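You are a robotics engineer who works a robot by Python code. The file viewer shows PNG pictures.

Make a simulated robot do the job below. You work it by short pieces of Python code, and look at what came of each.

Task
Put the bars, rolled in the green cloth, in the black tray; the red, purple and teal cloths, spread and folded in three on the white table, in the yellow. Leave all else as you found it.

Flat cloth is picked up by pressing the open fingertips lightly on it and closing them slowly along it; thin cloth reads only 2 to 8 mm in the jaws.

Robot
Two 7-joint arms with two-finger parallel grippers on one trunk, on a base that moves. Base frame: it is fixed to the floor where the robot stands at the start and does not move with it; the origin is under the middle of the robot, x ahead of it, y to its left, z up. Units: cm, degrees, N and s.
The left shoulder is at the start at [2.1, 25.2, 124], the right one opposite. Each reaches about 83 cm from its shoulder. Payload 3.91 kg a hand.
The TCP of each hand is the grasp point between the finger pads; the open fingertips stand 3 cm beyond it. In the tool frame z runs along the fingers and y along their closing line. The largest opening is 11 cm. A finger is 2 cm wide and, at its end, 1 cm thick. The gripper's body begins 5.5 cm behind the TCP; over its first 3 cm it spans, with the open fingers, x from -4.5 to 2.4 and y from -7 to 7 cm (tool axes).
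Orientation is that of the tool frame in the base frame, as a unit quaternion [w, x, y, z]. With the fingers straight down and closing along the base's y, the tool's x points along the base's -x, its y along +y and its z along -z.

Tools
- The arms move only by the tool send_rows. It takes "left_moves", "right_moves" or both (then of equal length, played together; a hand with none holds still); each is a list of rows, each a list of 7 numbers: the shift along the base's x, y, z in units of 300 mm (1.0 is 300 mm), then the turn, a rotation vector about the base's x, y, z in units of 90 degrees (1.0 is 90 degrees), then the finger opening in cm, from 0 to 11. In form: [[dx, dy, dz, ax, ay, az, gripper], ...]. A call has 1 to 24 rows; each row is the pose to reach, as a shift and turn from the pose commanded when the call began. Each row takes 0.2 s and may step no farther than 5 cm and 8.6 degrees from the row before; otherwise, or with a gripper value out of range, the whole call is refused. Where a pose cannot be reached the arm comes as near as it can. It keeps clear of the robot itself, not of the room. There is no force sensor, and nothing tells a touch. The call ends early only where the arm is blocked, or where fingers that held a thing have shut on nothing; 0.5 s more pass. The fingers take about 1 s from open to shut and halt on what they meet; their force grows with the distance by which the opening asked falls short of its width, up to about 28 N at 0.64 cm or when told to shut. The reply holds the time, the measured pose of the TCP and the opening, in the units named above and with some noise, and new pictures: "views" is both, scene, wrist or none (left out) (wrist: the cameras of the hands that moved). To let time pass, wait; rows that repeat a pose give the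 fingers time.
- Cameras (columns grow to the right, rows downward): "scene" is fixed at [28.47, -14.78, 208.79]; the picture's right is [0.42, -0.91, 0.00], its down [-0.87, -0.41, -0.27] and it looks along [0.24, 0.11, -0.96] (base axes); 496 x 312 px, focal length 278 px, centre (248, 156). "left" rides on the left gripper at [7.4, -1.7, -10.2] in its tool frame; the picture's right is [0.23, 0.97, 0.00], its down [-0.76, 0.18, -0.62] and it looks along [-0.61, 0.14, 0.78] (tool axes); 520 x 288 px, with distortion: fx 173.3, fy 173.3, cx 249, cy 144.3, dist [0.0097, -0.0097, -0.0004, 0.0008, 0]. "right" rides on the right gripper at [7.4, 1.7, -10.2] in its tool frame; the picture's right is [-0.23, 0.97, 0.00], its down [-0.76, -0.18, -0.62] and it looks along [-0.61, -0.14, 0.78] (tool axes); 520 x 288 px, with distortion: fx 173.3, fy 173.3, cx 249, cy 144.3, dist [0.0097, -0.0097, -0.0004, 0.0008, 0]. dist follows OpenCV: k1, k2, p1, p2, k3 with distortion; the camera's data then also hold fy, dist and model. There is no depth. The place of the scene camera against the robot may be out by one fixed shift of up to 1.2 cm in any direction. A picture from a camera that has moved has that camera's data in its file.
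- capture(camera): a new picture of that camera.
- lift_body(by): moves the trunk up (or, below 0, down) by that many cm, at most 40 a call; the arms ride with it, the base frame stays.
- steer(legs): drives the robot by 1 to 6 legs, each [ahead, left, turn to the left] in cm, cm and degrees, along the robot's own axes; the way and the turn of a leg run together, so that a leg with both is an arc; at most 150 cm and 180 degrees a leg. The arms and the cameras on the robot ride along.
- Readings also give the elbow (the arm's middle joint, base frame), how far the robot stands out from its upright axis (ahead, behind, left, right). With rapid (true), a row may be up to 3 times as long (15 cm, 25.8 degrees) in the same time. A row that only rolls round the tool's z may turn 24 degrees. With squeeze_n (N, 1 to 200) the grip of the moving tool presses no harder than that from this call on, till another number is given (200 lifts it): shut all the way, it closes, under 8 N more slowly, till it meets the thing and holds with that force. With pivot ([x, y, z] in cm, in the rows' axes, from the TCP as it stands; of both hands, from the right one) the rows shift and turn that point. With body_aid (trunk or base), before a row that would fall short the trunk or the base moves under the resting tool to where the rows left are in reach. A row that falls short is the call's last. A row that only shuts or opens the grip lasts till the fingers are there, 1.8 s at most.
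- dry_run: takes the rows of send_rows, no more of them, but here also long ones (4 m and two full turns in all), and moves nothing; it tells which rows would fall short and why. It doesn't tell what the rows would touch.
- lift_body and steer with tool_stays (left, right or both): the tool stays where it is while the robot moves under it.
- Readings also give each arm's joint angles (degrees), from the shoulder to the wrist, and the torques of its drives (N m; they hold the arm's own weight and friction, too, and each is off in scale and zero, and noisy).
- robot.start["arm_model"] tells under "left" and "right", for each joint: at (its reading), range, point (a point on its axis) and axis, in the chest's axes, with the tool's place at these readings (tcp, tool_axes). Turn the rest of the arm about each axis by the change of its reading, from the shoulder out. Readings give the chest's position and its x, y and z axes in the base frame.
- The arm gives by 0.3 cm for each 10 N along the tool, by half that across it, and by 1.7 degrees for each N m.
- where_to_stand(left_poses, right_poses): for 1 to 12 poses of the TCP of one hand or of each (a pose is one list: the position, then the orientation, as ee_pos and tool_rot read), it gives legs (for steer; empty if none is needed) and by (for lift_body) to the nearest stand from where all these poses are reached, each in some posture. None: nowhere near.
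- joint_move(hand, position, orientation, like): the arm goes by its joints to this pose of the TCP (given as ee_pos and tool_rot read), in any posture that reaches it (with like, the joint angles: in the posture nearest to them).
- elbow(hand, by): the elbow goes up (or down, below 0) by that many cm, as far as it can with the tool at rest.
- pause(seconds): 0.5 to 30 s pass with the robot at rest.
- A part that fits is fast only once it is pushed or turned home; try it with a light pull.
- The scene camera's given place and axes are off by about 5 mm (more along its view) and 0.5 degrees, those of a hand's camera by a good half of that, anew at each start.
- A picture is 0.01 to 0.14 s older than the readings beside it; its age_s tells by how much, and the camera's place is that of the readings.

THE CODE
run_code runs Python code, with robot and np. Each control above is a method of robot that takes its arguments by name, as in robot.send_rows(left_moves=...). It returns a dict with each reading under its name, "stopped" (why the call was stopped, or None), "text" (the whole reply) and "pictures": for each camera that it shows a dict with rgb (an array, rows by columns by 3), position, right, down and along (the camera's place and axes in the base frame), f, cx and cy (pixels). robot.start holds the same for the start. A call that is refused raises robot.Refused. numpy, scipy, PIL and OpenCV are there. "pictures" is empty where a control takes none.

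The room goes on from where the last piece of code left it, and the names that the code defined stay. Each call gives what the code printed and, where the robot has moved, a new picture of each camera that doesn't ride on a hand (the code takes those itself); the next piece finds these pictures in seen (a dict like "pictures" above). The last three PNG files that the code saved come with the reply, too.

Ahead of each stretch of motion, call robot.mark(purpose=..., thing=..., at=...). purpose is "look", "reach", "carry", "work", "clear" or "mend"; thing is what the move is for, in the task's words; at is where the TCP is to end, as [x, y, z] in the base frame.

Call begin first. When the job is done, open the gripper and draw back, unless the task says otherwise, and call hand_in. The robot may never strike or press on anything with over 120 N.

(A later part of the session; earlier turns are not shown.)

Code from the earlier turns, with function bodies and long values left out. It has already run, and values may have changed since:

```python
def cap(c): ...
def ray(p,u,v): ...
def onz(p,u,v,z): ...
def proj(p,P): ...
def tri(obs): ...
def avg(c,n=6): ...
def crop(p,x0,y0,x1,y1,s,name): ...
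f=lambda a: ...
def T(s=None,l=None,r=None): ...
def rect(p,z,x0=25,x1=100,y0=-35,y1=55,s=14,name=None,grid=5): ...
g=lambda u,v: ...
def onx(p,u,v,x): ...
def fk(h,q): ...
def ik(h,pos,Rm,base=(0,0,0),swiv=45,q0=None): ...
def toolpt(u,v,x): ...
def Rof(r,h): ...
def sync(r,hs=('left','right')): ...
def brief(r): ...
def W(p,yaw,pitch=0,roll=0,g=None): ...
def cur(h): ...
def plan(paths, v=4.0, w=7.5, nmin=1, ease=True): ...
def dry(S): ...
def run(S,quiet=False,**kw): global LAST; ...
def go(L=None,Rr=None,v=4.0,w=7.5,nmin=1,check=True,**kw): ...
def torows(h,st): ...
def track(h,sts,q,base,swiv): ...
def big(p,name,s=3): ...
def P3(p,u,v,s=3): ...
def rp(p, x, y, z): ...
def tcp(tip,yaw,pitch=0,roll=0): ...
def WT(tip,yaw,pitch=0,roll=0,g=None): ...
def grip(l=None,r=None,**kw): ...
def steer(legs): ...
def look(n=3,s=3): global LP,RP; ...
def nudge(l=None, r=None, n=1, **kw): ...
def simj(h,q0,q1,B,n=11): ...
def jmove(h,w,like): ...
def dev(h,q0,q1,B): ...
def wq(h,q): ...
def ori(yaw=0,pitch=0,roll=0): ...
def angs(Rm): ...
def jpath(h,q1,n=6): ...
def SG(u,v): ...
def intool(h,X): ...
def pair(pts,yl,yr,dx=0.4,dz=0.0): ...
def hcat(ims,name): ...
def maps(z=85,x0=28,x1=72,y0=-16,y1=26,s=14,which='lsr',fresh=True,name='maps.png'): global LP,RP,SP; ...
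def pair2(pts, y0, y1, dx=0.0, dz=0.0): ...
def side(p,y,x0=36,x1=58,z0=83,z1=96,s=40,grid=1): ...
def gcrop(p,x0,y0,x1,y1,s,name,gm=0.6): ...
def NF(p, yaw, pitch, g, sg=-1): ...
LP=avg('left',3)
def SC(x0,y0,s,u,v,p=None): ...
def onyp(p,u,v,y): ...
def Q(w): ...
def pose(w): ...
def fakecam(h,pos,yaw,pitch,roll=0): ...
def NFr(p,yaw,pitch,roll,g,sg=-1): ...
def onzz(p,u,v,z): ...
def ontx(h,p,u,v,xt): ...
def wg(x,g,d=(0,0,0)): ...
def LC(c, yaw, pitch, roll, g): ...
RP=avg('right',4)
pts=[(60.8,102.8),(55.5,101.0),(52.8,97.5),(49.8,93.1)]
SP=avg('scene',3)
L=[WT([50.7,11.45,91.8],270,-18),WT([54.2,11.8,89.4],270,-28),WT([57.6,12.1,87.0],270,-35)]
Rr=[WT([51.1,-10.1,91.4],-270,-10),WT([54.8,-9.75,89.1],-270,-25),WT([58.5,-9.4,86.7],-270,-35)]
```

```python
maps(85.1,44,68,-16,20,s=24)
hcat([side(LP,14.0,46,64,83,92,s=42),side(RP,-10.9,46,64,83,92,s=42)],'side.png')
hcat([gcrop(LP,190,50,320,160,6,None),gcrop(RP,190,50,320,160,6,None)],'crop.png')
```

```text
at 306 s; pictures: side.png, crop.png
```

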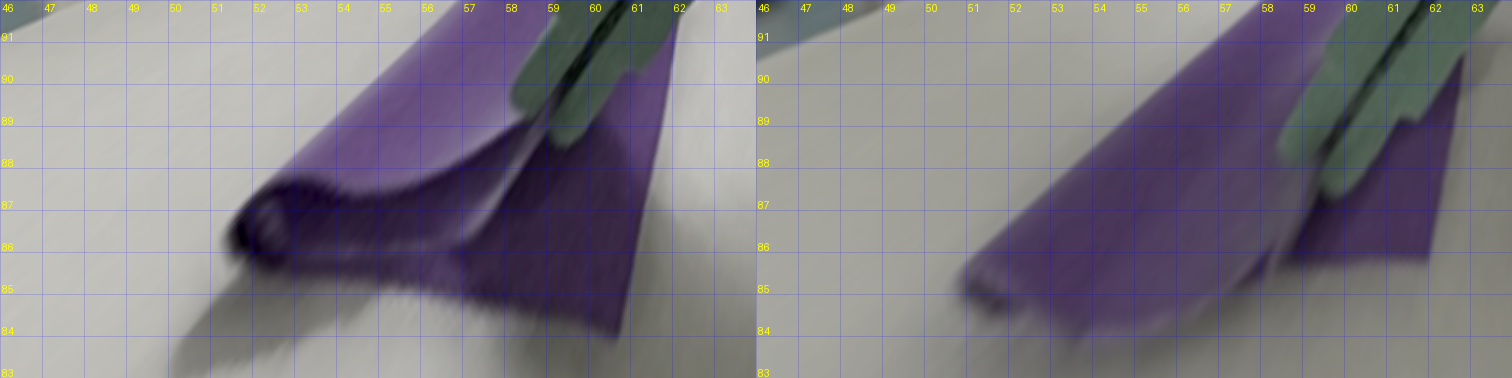

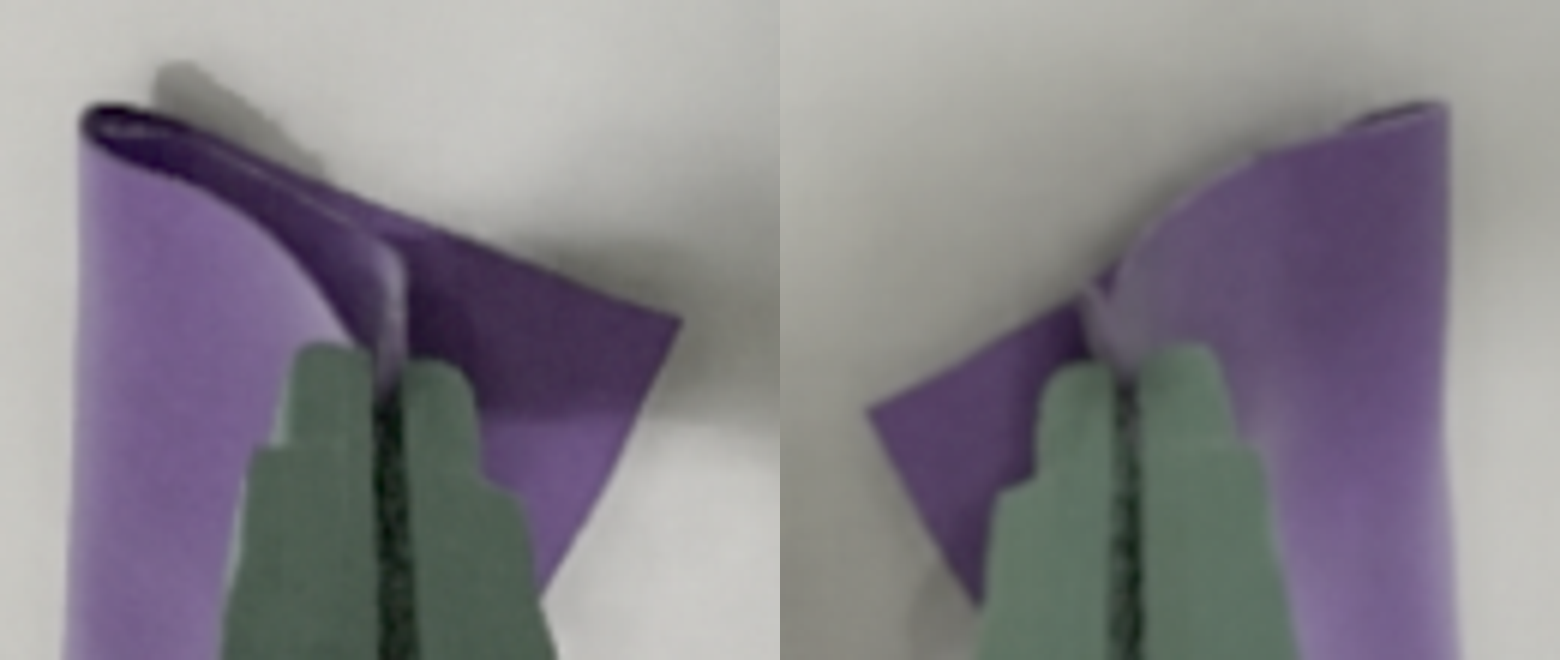

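```python
robot.mark(purpose='clear',thing='purple cloth',at=[60,12,91.2])
L=[WT([57.85,12.15,86.9],270,-35,0,0),WT([58.7,12.15,87.3],270,-24,0,2.6),WT([59.7,12.0,88.2],270,-8,0,5.6)]
Rr=[WT([59.2,-9.3,86.6],-270,-35,0,0),WT([60.0,-9.3,87.0],-270,-24,0,2.6),WT([60.9,-9.0,87.9],-270,-8,0,5.6)]
r=go(L,Rr,v=0.6,w=4)
look(3)
maps(85.1,44,68,-16,20,s=22,fresh=True)
```

```text
dry 8 rows: every row is in reach
t 308.4 stopped None
left [60.2, 12.0, 91.09] err [ 0.08  0.   -0.08] [ 0. -0.  0.] gap 5.63 q [85.7, 12.1, -90.1, 74.7, 82.5, -86.1, -27.4] tau [20.11, -1.75, 7.58, 0.95, 0.21, -0.27, -0.04] elb [46.61, 37.78, 114.71]
right [61.41, -8.94, 90.94] err [0.09 0.06 0.07] [-0. -0. -0.] gap 5.67 q [83.2, 31.6, -85.9, 84.1, 80.8, -87.3, -37.4] tau [22.99, 1.43, 8.88, 1.21, 0.02, -0.03, 0.14] elb [43.49, -31.51, 114.62]
at 308 s; pictures: scene, left.png, right.png
```

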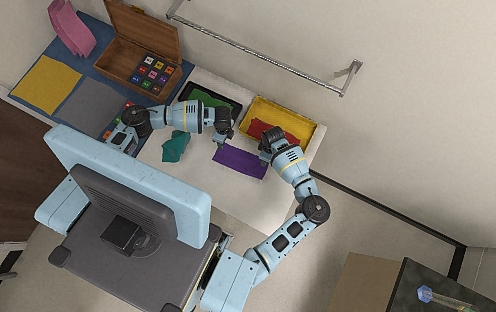

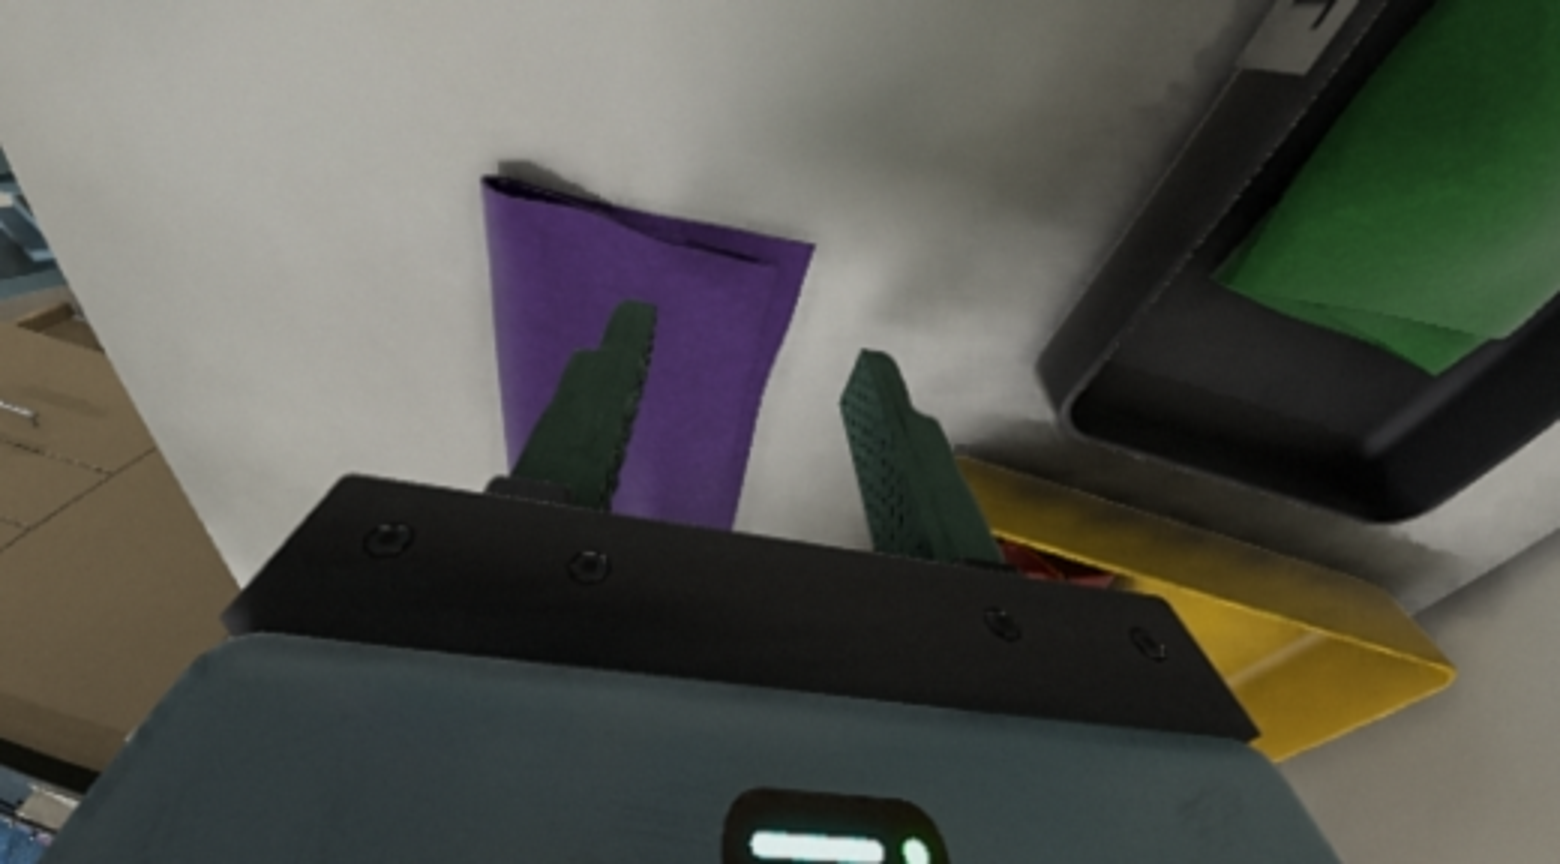

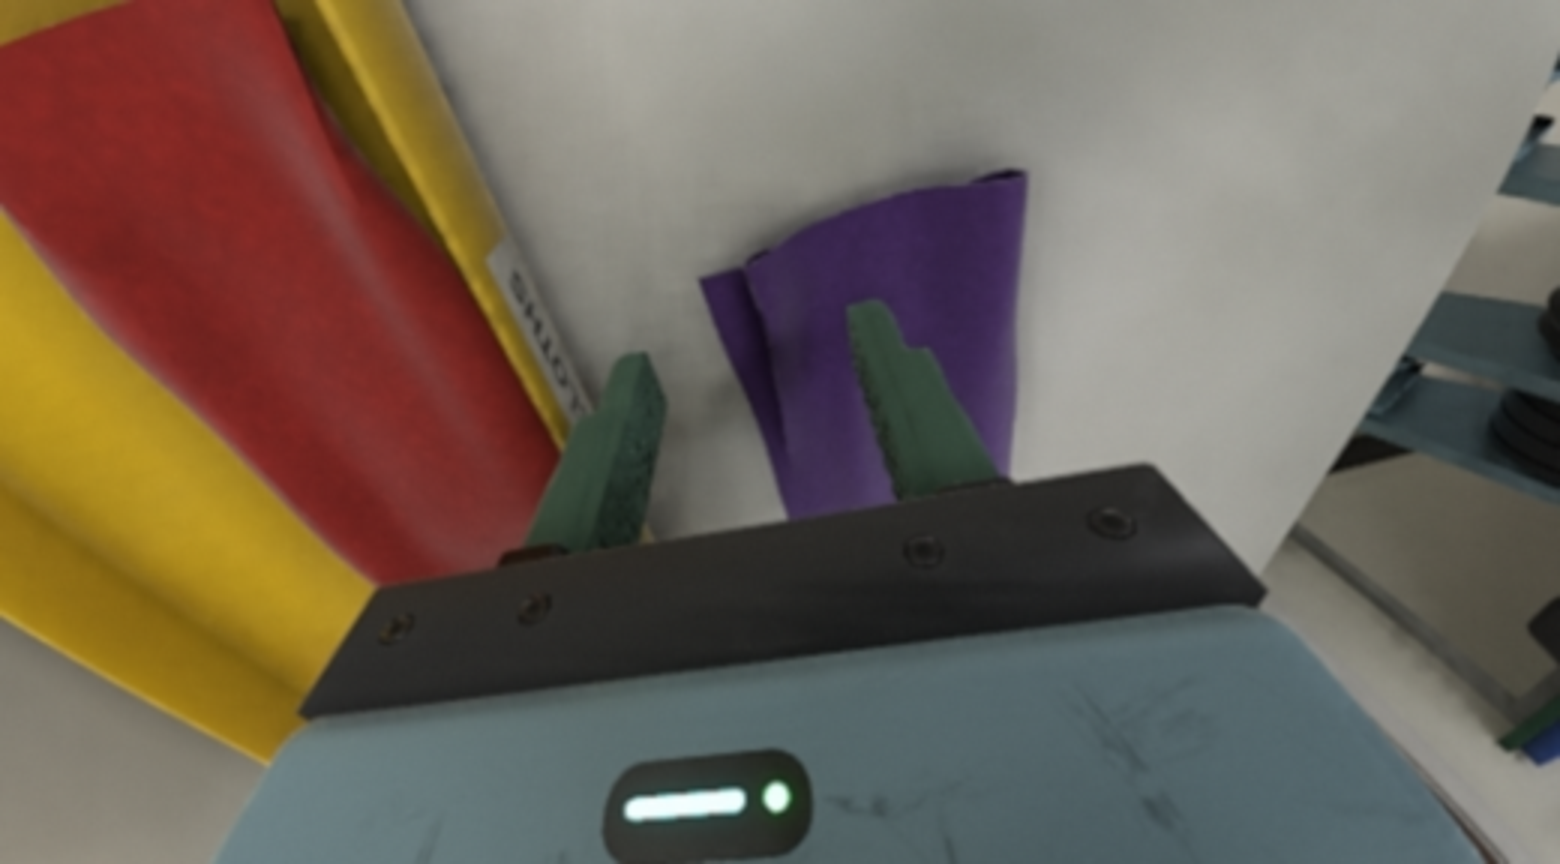

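```python
hcat([rect(p,85.2,46,68,-16,20,s=22) for p in (LP,RP,SP)],'m2.png')
hcat([gcrop(LP,150,40,290,180,5,None),gcrop(RP,220,40,360,180,5,None)],'crop.png')
for n,p,pts in (('L',LP,[(815,245,85.0),(775,265,85.6),(483,180,86),(762,400,85.0),(735,525,85)]),('R',RP,[(700,278,84.85),(745,268,85.6),(1026,172,85.6),(770,440,84.9),(790,518,85)])):
    for u,v,z in pts: print(n,u,v,np.round(onzz(p,u/3,v/3,z),2))
```

```text
L 815 245 [43.9 14.7 85. ]
L 775 265 [44.  14.6 85.6]
L 483 180 [41.5 14.8 86. ]
L 762 400 [42.8 13.1 85. ]
L 735 525 [42.  11.6 85. ]
R 700 278 [ 71.3 -18.   84.8]
R 745 268 [ 70.5 -17.9  85.6]
R 1026 172 [ 68.1 -17.9  85.6]
R 770 440 [ 71.6 -16.8  84.9]
R 790 518 [ 71.8 -16.3  85. ]
at 308 s; pictures: crop.png
```

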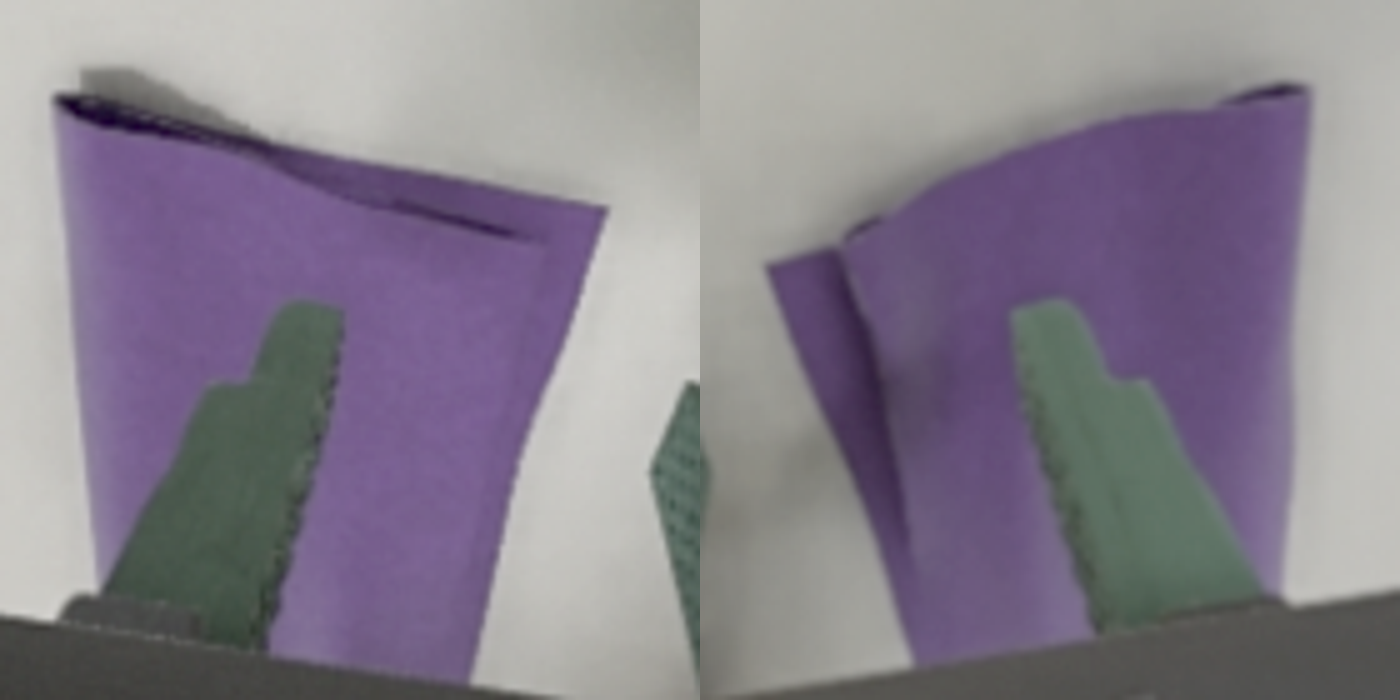

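```python
hcat([rect(p,85.2,46,68,-16,20,s=14) for p in (LP,RP,SP)],'m2.png')
for n,p,pts in (('L',LP,[(815,245,85.0),(775,265,85.6),(483,180,86),(762,400,85.0),(735,525,85)]),('R',RP,[(700,278,84.85),(745,268,85.6),(1026,172,85.6),(770,440,84.9),(790,518,85),(772,350,85.8)])):
    for u,v,z in pts: print(n,u,v,np.round(onzz(p,u,v,z),2))
```

```text
L 815 245 [60.9 14.5 85. ]
L 775 265 [59.8 13.8 85.6]
L 483 180 [50.9 13.9 86. ]
L 762 400 [60.7  8.5 85. ]
L 735 525 [61.2  1.4 85. ]
R 700 278 [ 61.8 -10.5  84.8]
R 745 268 [ 60.4 -10.7  85.6]
R 1026 172 [ 51.7 -11.1  85.6]
R 770 440 [61.  -3.4 84.9]
R 790 518 [61.   1.2 85. ]
R 772 350 [60.2 -7.8 85.8]
at 308 s; pictures: m2.png
```

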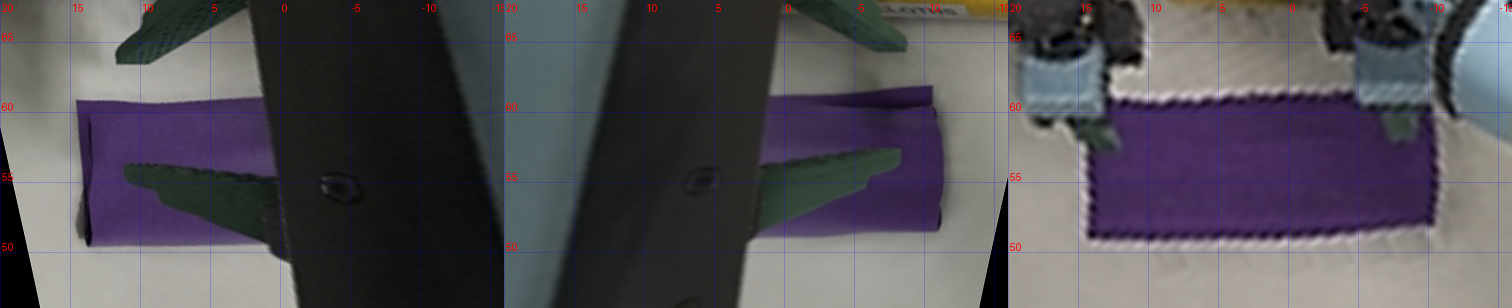

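```python
robot.mark(purpose='reach',thing='purple cloth',at=[58.7,11.2,88.0])
L=[WT([58.7,11.3,86.3],270,-4,0,5.3),WT([58.55,11.2,85.03],270,-3,0,5.3)]
Rr=[WT([59.45,-7.8,86.1],-270,-4,0,5.4),WT([59.25,-7.7,84.85],-270,-3,0,5.4)]
r=go(L,Rr,v=[1.2,0.6],w=4)
look(3)
hcat([gcrop(LP,170,60,330,180,5,None),gcrop(RP,170,60,330,180,5,None)],'crop.png')
```

```text
dry 5 rows: every row is in reach
t 309.9 stopped None
left [58.77, 11.13, 88.07] err [ 0.06 -0.07  0.04] [-0.   0.1 -0.1] gap 5.32 q [83.0, 12.6, -92.5, 79.5, 75.6, -81.3, -22.1] tau [18.1, -0.98, 6.82, 1.65, 0.07, -0.18, 0.04] elb [46.1, 38.1, 113.12]
right [59.48, -7.64, 87.88] err [0.07 0.06 0.03] [-0.2 -0.  -0.1] gap 5.39 q [79.8, 32.5, -87.8, 90.3, 73.5, -82.1, -31.0] tau [21.23, 1.2, 8.41, 1.98, -0.03, -0.02, 0.1] elb [42.69, -31.98, 112.99]
at 310 s; pictures: scene, left.png, right.png, crop.png
```

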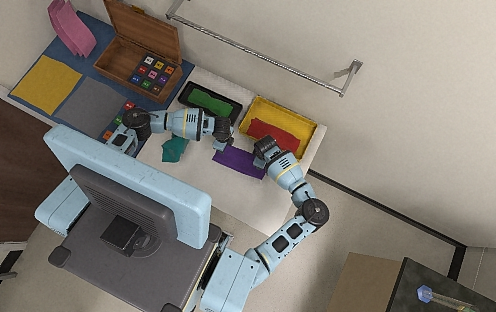

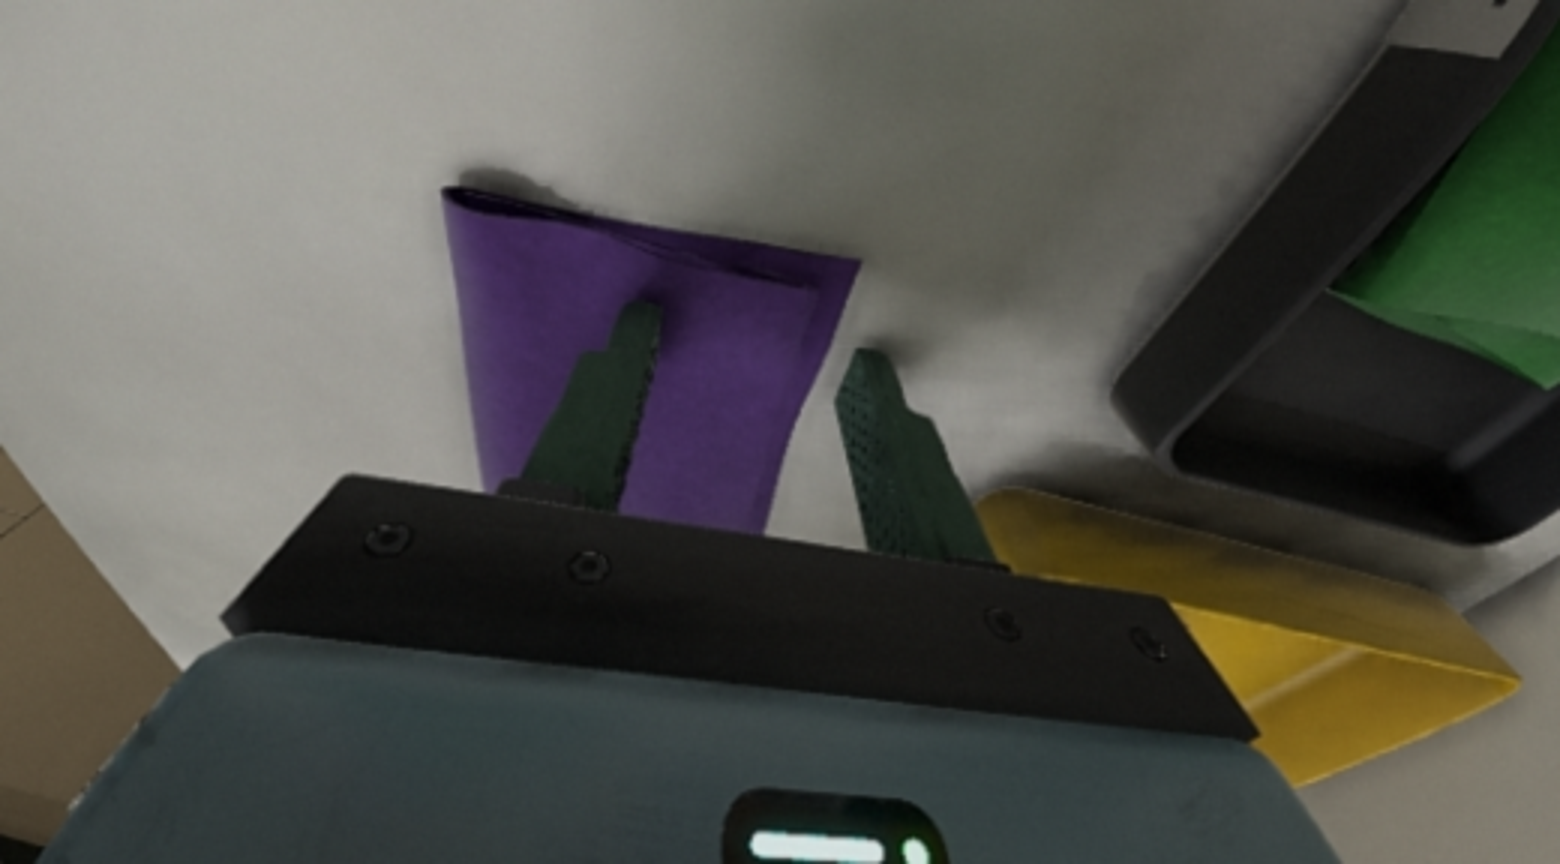

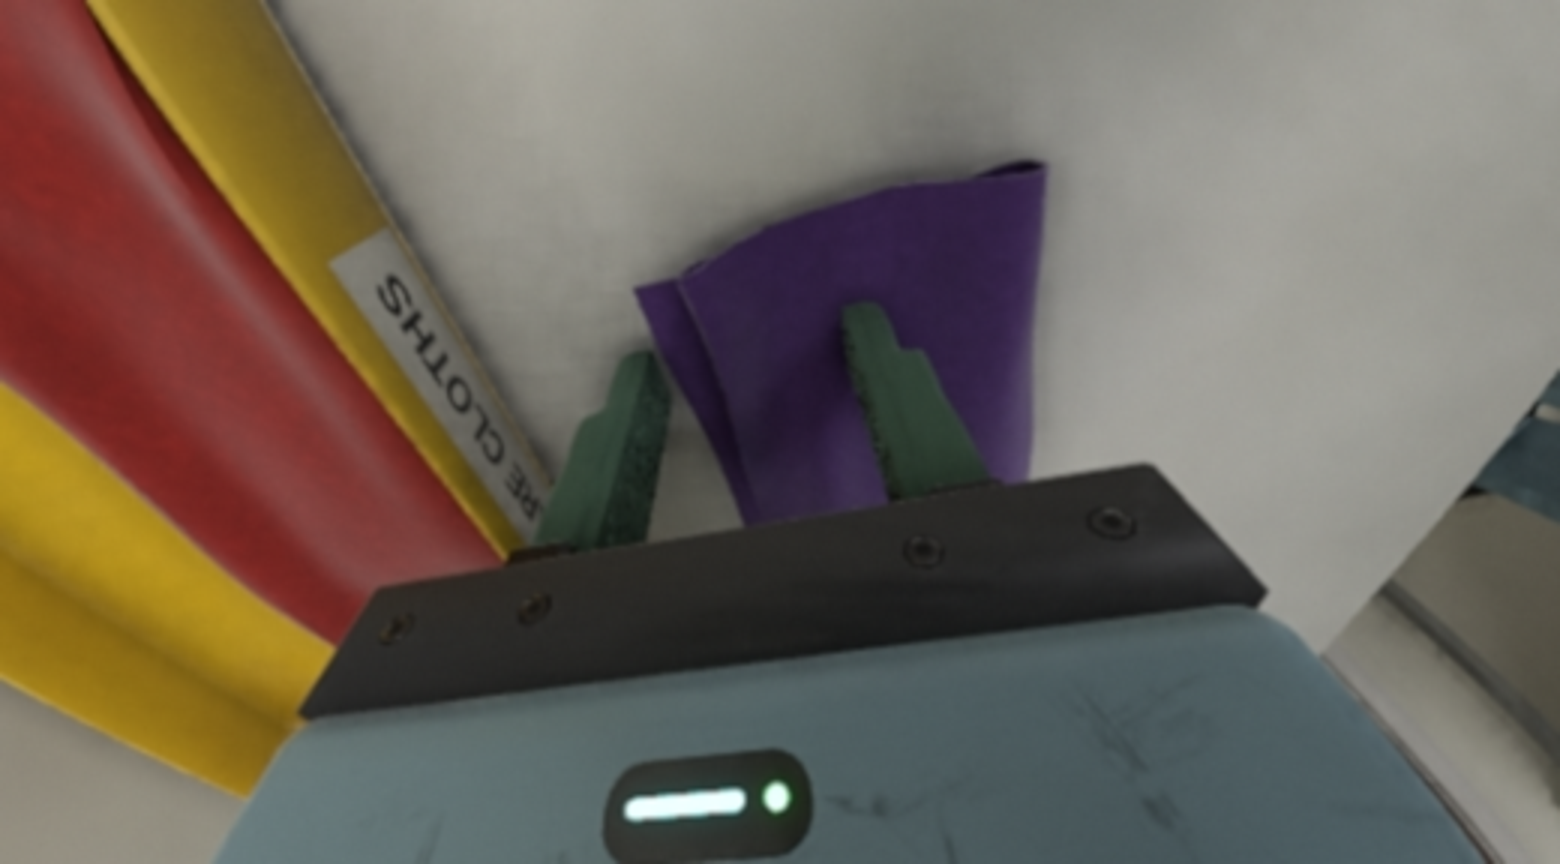

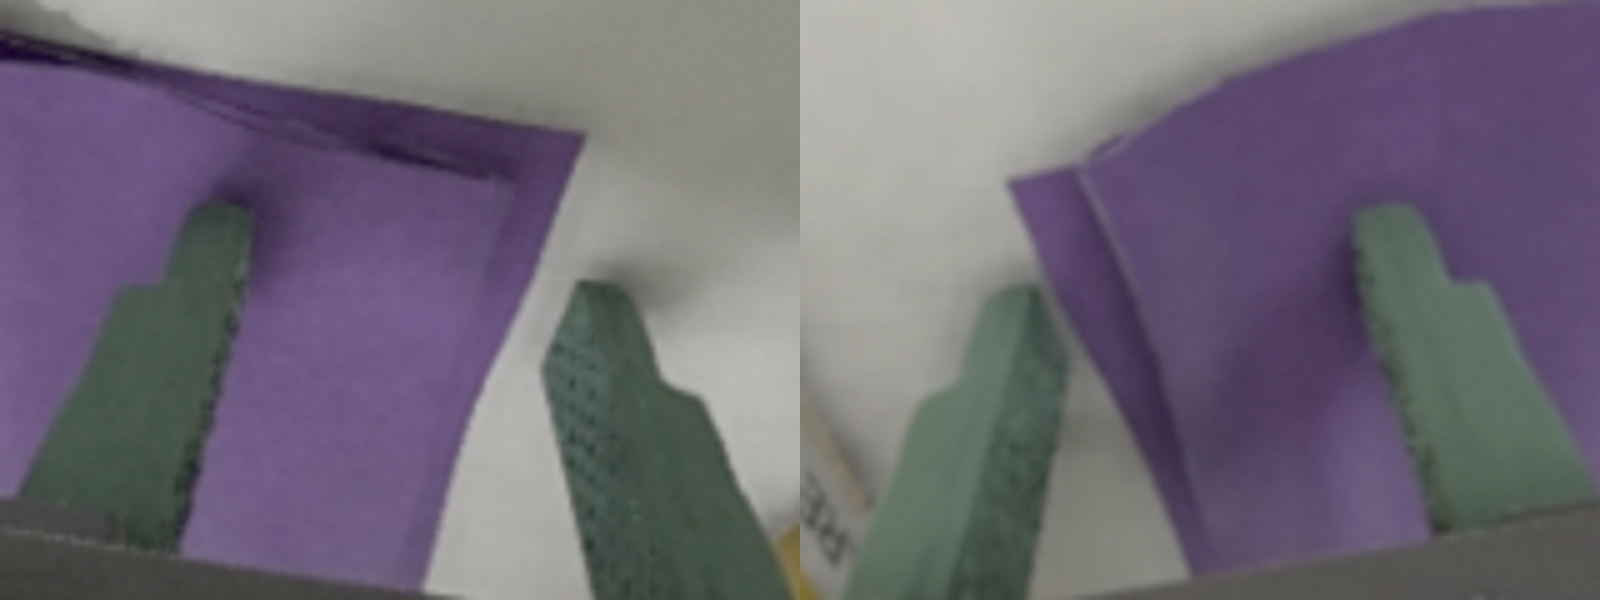

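```python
robot.mark(purpose='reach',thing='purple cloth',at=[57.0,11.2,87.9])
L=[WT([58.3,11.2,84.96],270,-2.8,0,4.6),WT([57.65,11.2,84.93],270,-3.5,0,2.8)]
Rr=[WT([59.0,-7.7,84.78],-270,-2.8,0,4.7),WT([58.35,-7.7,84.75],-270,-3.5,0,2.8)]
S=plan({'left':L,'right':Rr},v=0.16,w=4,ease=False);print(len(S['left']))
r=run(S)
look(2)
hcat([gcrop(LP,170,60,330,180,5,None),gcrop(RP,170,60,330,180,5,None)],'crop.png')
```

```text
6
t 311.5 stopped None
left [57.97, 11.14, 88.11] err [ 0.14 -0.06  0.19] [ 0.2 -0.2 -0. ] gap 2.66 q [83.5, 13.0, -93.6, 81.3, 76.1, -81.2, -20.4] tau [16.61, -0.75, 5.93, 1.32, 0.14, -0.24, 0.04] elb [46.11, 38.39, 113.31]
right [58.61, -7.6, 87.88] err [0.08 0.1  0.14] [-0.3 -0.1  0.1] gap 2.62 q [79.5, 33.2, -87.8, 92.2, 73.4, -82.5, -30.0] tau [18.97, 2.17, 7.88, 2.02, -0.03, -0.04, 0.16] elb [42.5, -32.39, 112.89]
at 312 s; pictures: scene, left.png, right.png, crop.png
```

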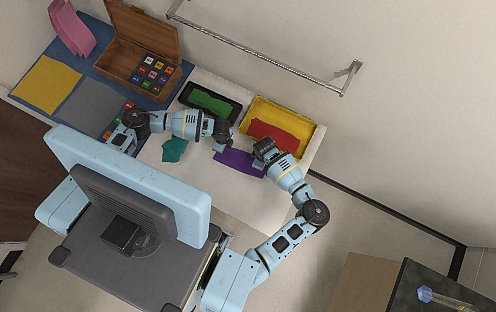

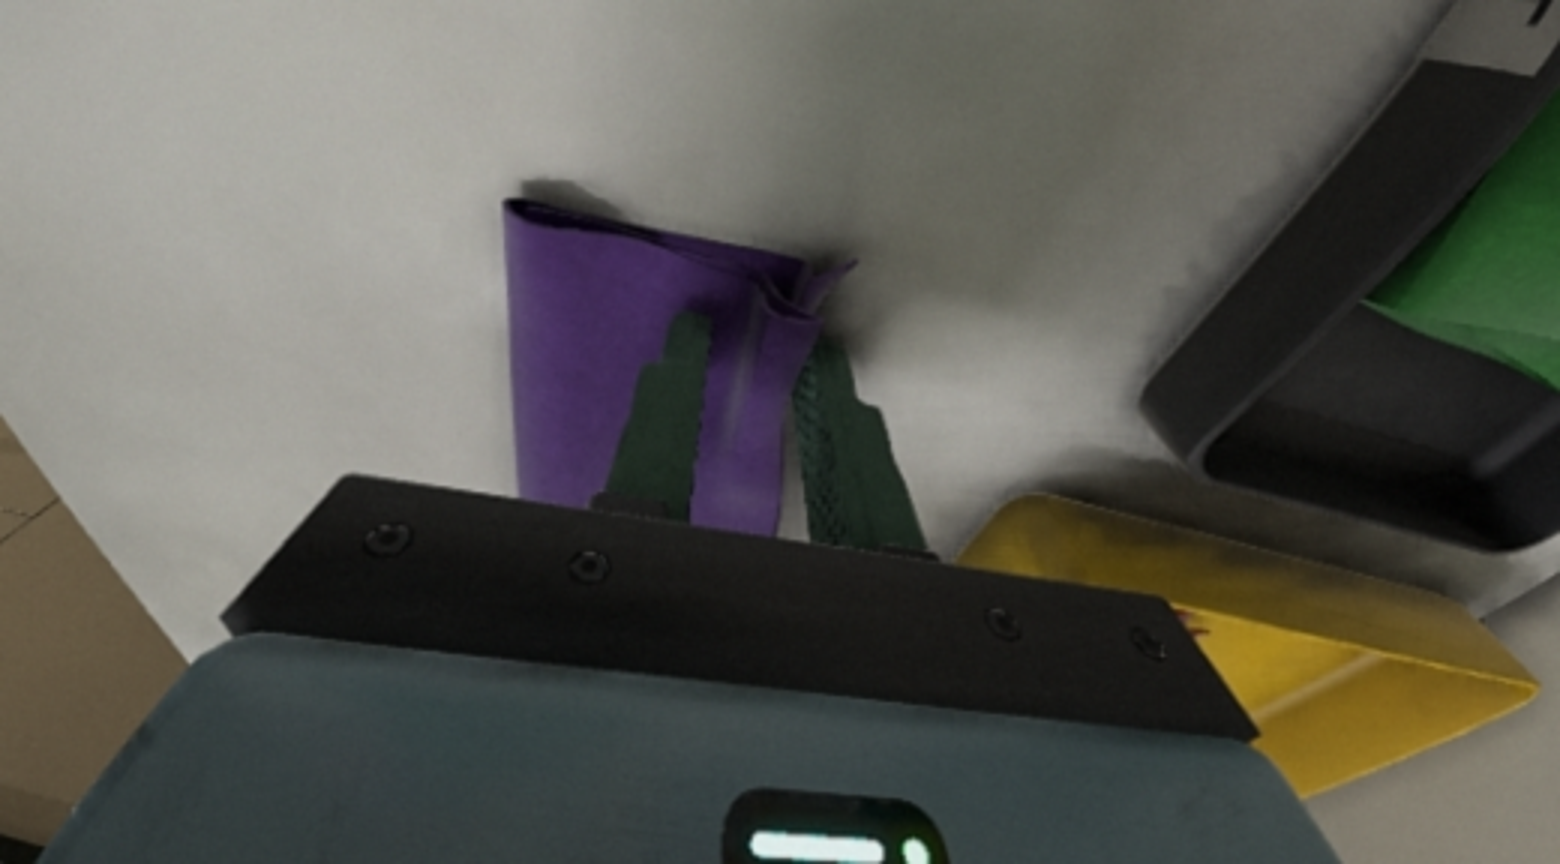

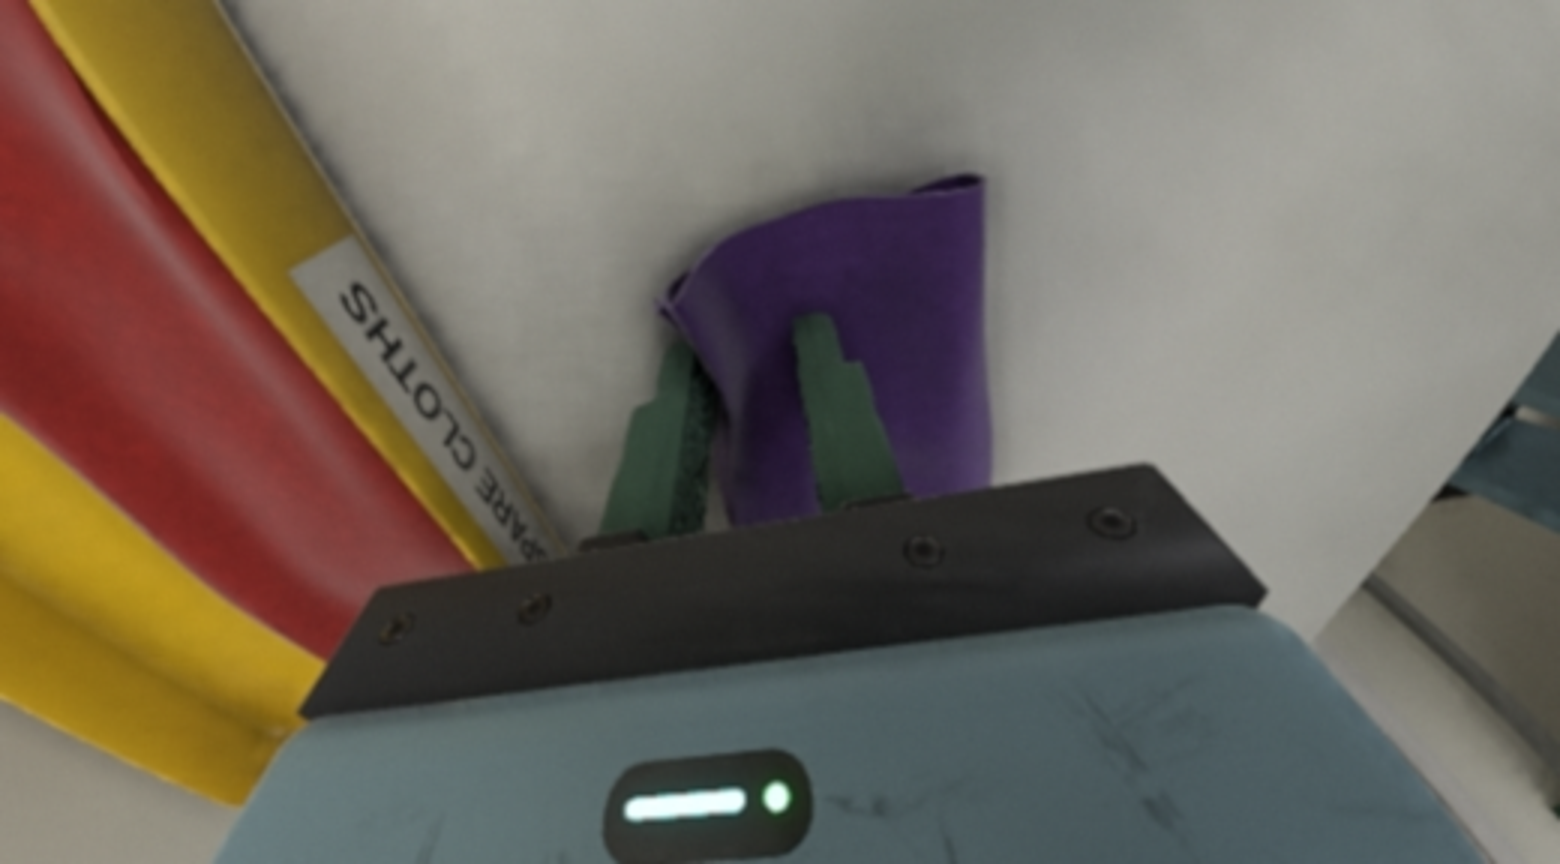

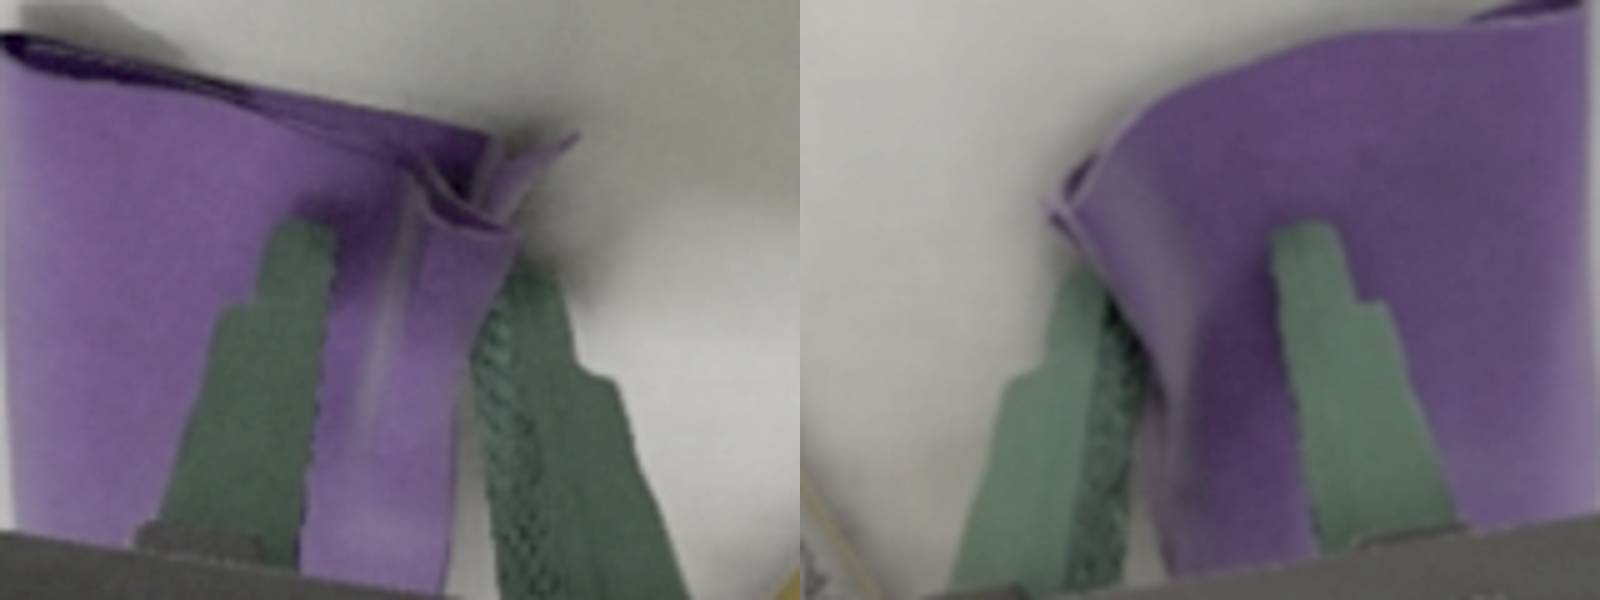

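```python
L=[WT([56.75,11.2,85.0],270,-5,0,0)]
Rr=[WT([57.45,-7.7,84.82],-270,-5,0,0)]
S=plan({'left':L,'right':Rr},v=0.16,w=4,ease=False);print(len(S['left']))
r=run(S)
look(2)
hcat([gcrop(LP,170,60,330,180,5,None),gcrop(RP,170,60,330,180,5,None)],'crop.png')
```

```text
6
t 313.1 stopped None
left [57.15, 11.09, 88.14] err [ 0.14 -0.11  0.15] [ 0.1 -0.2 -0.1] gap 1.23 q [83.2, 13.3, -93.3, 82.2, 77.1, -81.9, -20.2] tau [16.43, -0.6, 5.89, 1.48, 0.12, -0.3, 0.06] elb [46.1, 38.5, 113.19]
right [57.79, -7.66, 87.9] err [0.08 0.04 0.09] [ 0.  -0.1  0.2] gap 0.42 q [79.2, 33.8, -87.6, 93.1, 74.5, -83.1, -30.0] tau [19.2, 2.26, 7.79, 1.76, 0.02, -0.18, 0.11] elb [42.3, -32.6, 112.8]
at 313 s; pictures: scene, left.png, right.png, crop.png
```

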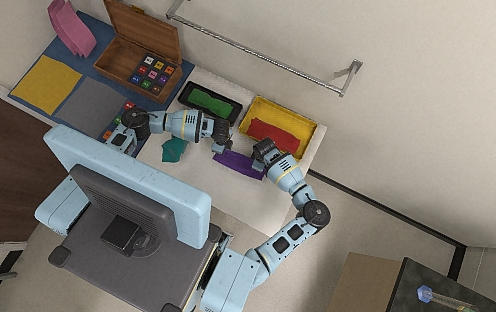

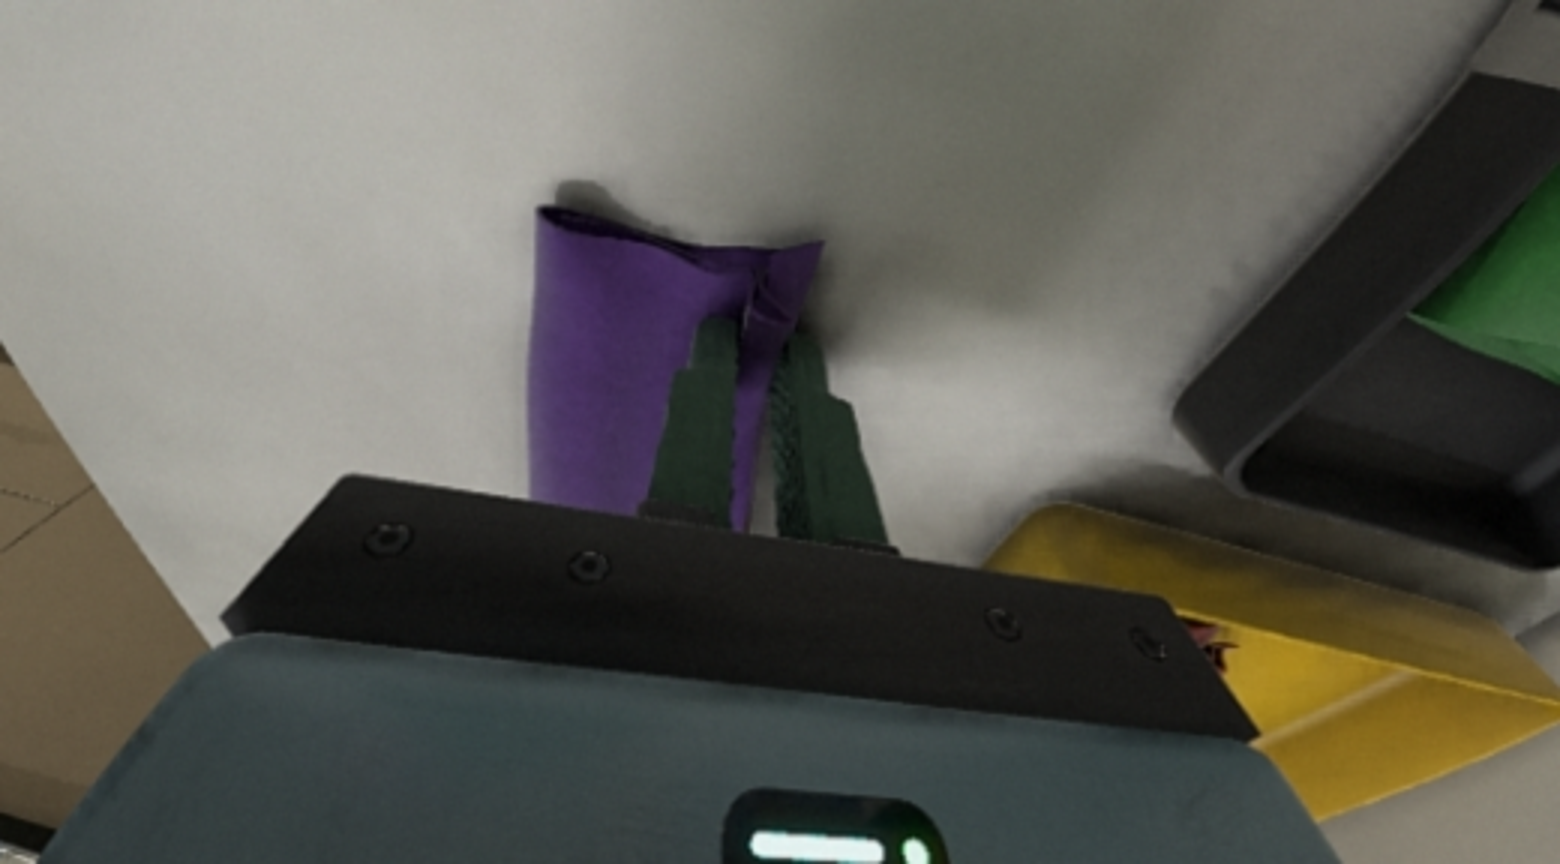

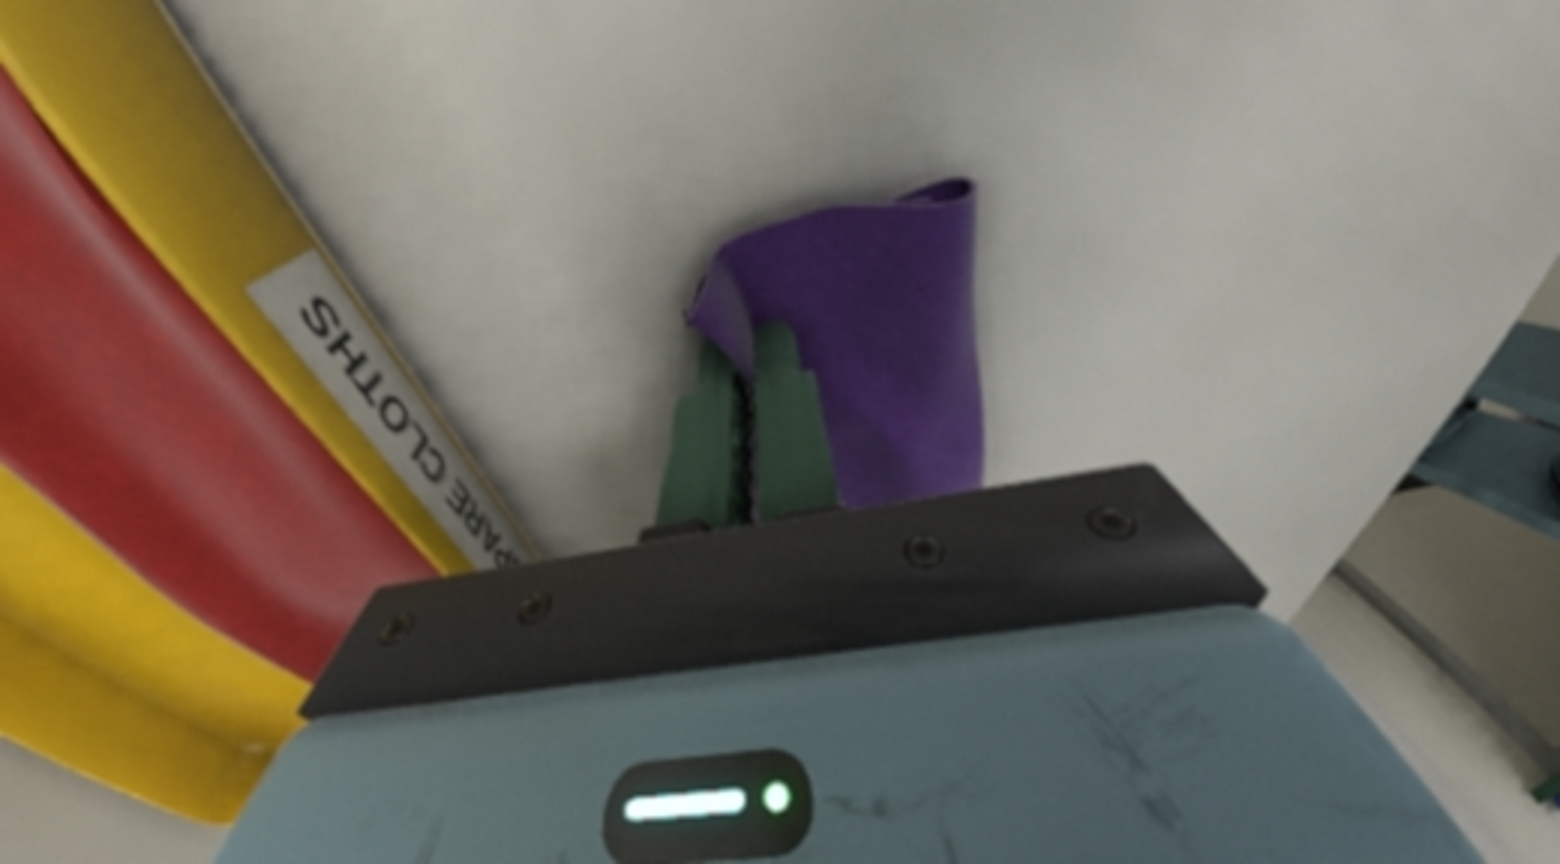

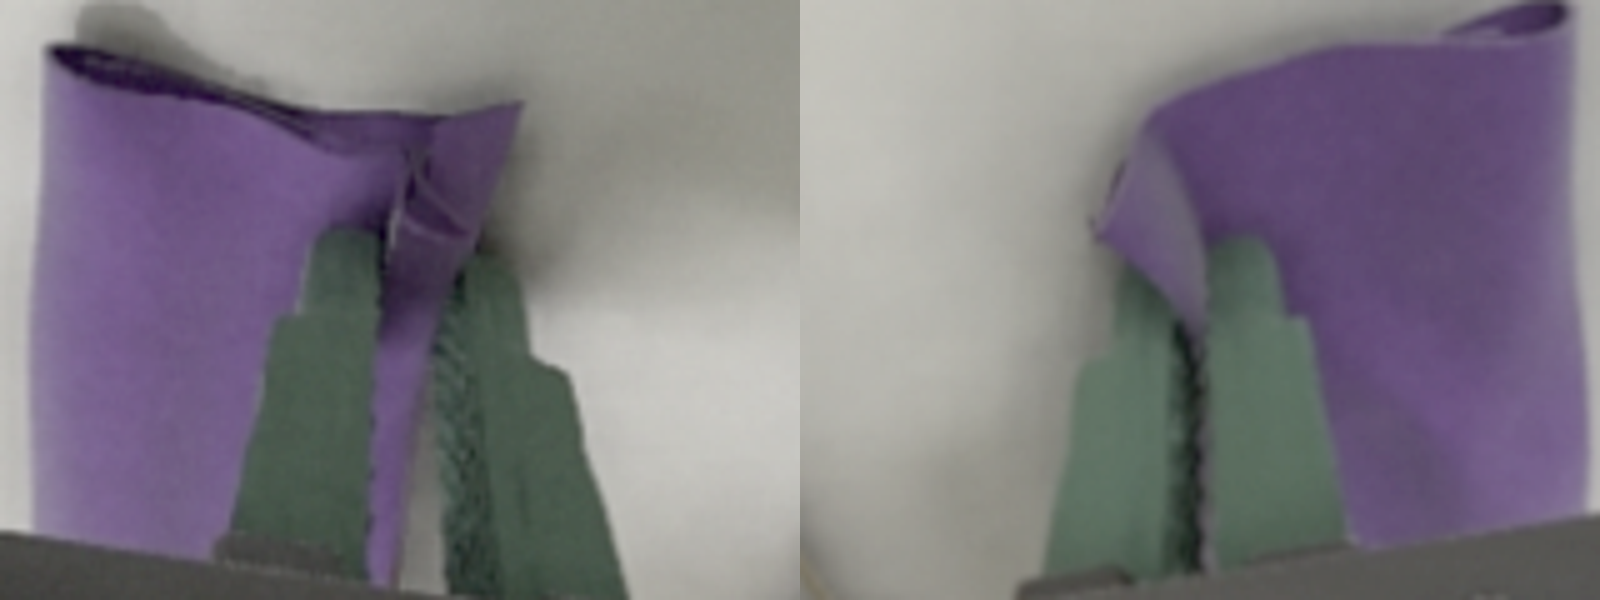

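```python
robot.mark(purpose='carry',thing='purple cloth',at=[81,2,91])
L=[WT([56.9,11.1,87.0],270,-6,0,0)]
Rr=[WT([57.6,-7.8,86.8],-270,-6,0,0)]
r=go(L,Rr,v=0.7,w=4)
look(3)
hcat([gcrop(LP,200,60,310,160,7,None),gcrop(RP,200,60,310,160,7,None)],'crop.png')
```

```text
dry 3 rows: every row is in reach
t 314.1 stopped None
left [57.27, 11.03, 89.96] err [ 0.06 -0.07 -0.02] [ 0.2 -0.3 -0.2] gap 1.23 q [84.5, 13.4, -91.9, 82.7, 79.0, -84.1, -20.3] tau [19.55, -0.92, 7.96, 1.72, 0.16, -0.29, 0.05] elb [46.31, 38.6, 113.99]
right [57.97, -7.77, 89.83] err [0.06 0.03 0.05] [ 0.1 -0.1  0.2] gap 0.38 q [80.7, 34.1, -86.3, 93.6, 76.9, -85.6, -30.3] tau [21.73, 2.2, 9.4, 1.81, 0.08, -0.1, 0.03] elb [42.51, -32.79, 113.59]
at 314 s; pictures: scene, left.png, right.png, crop.png
```

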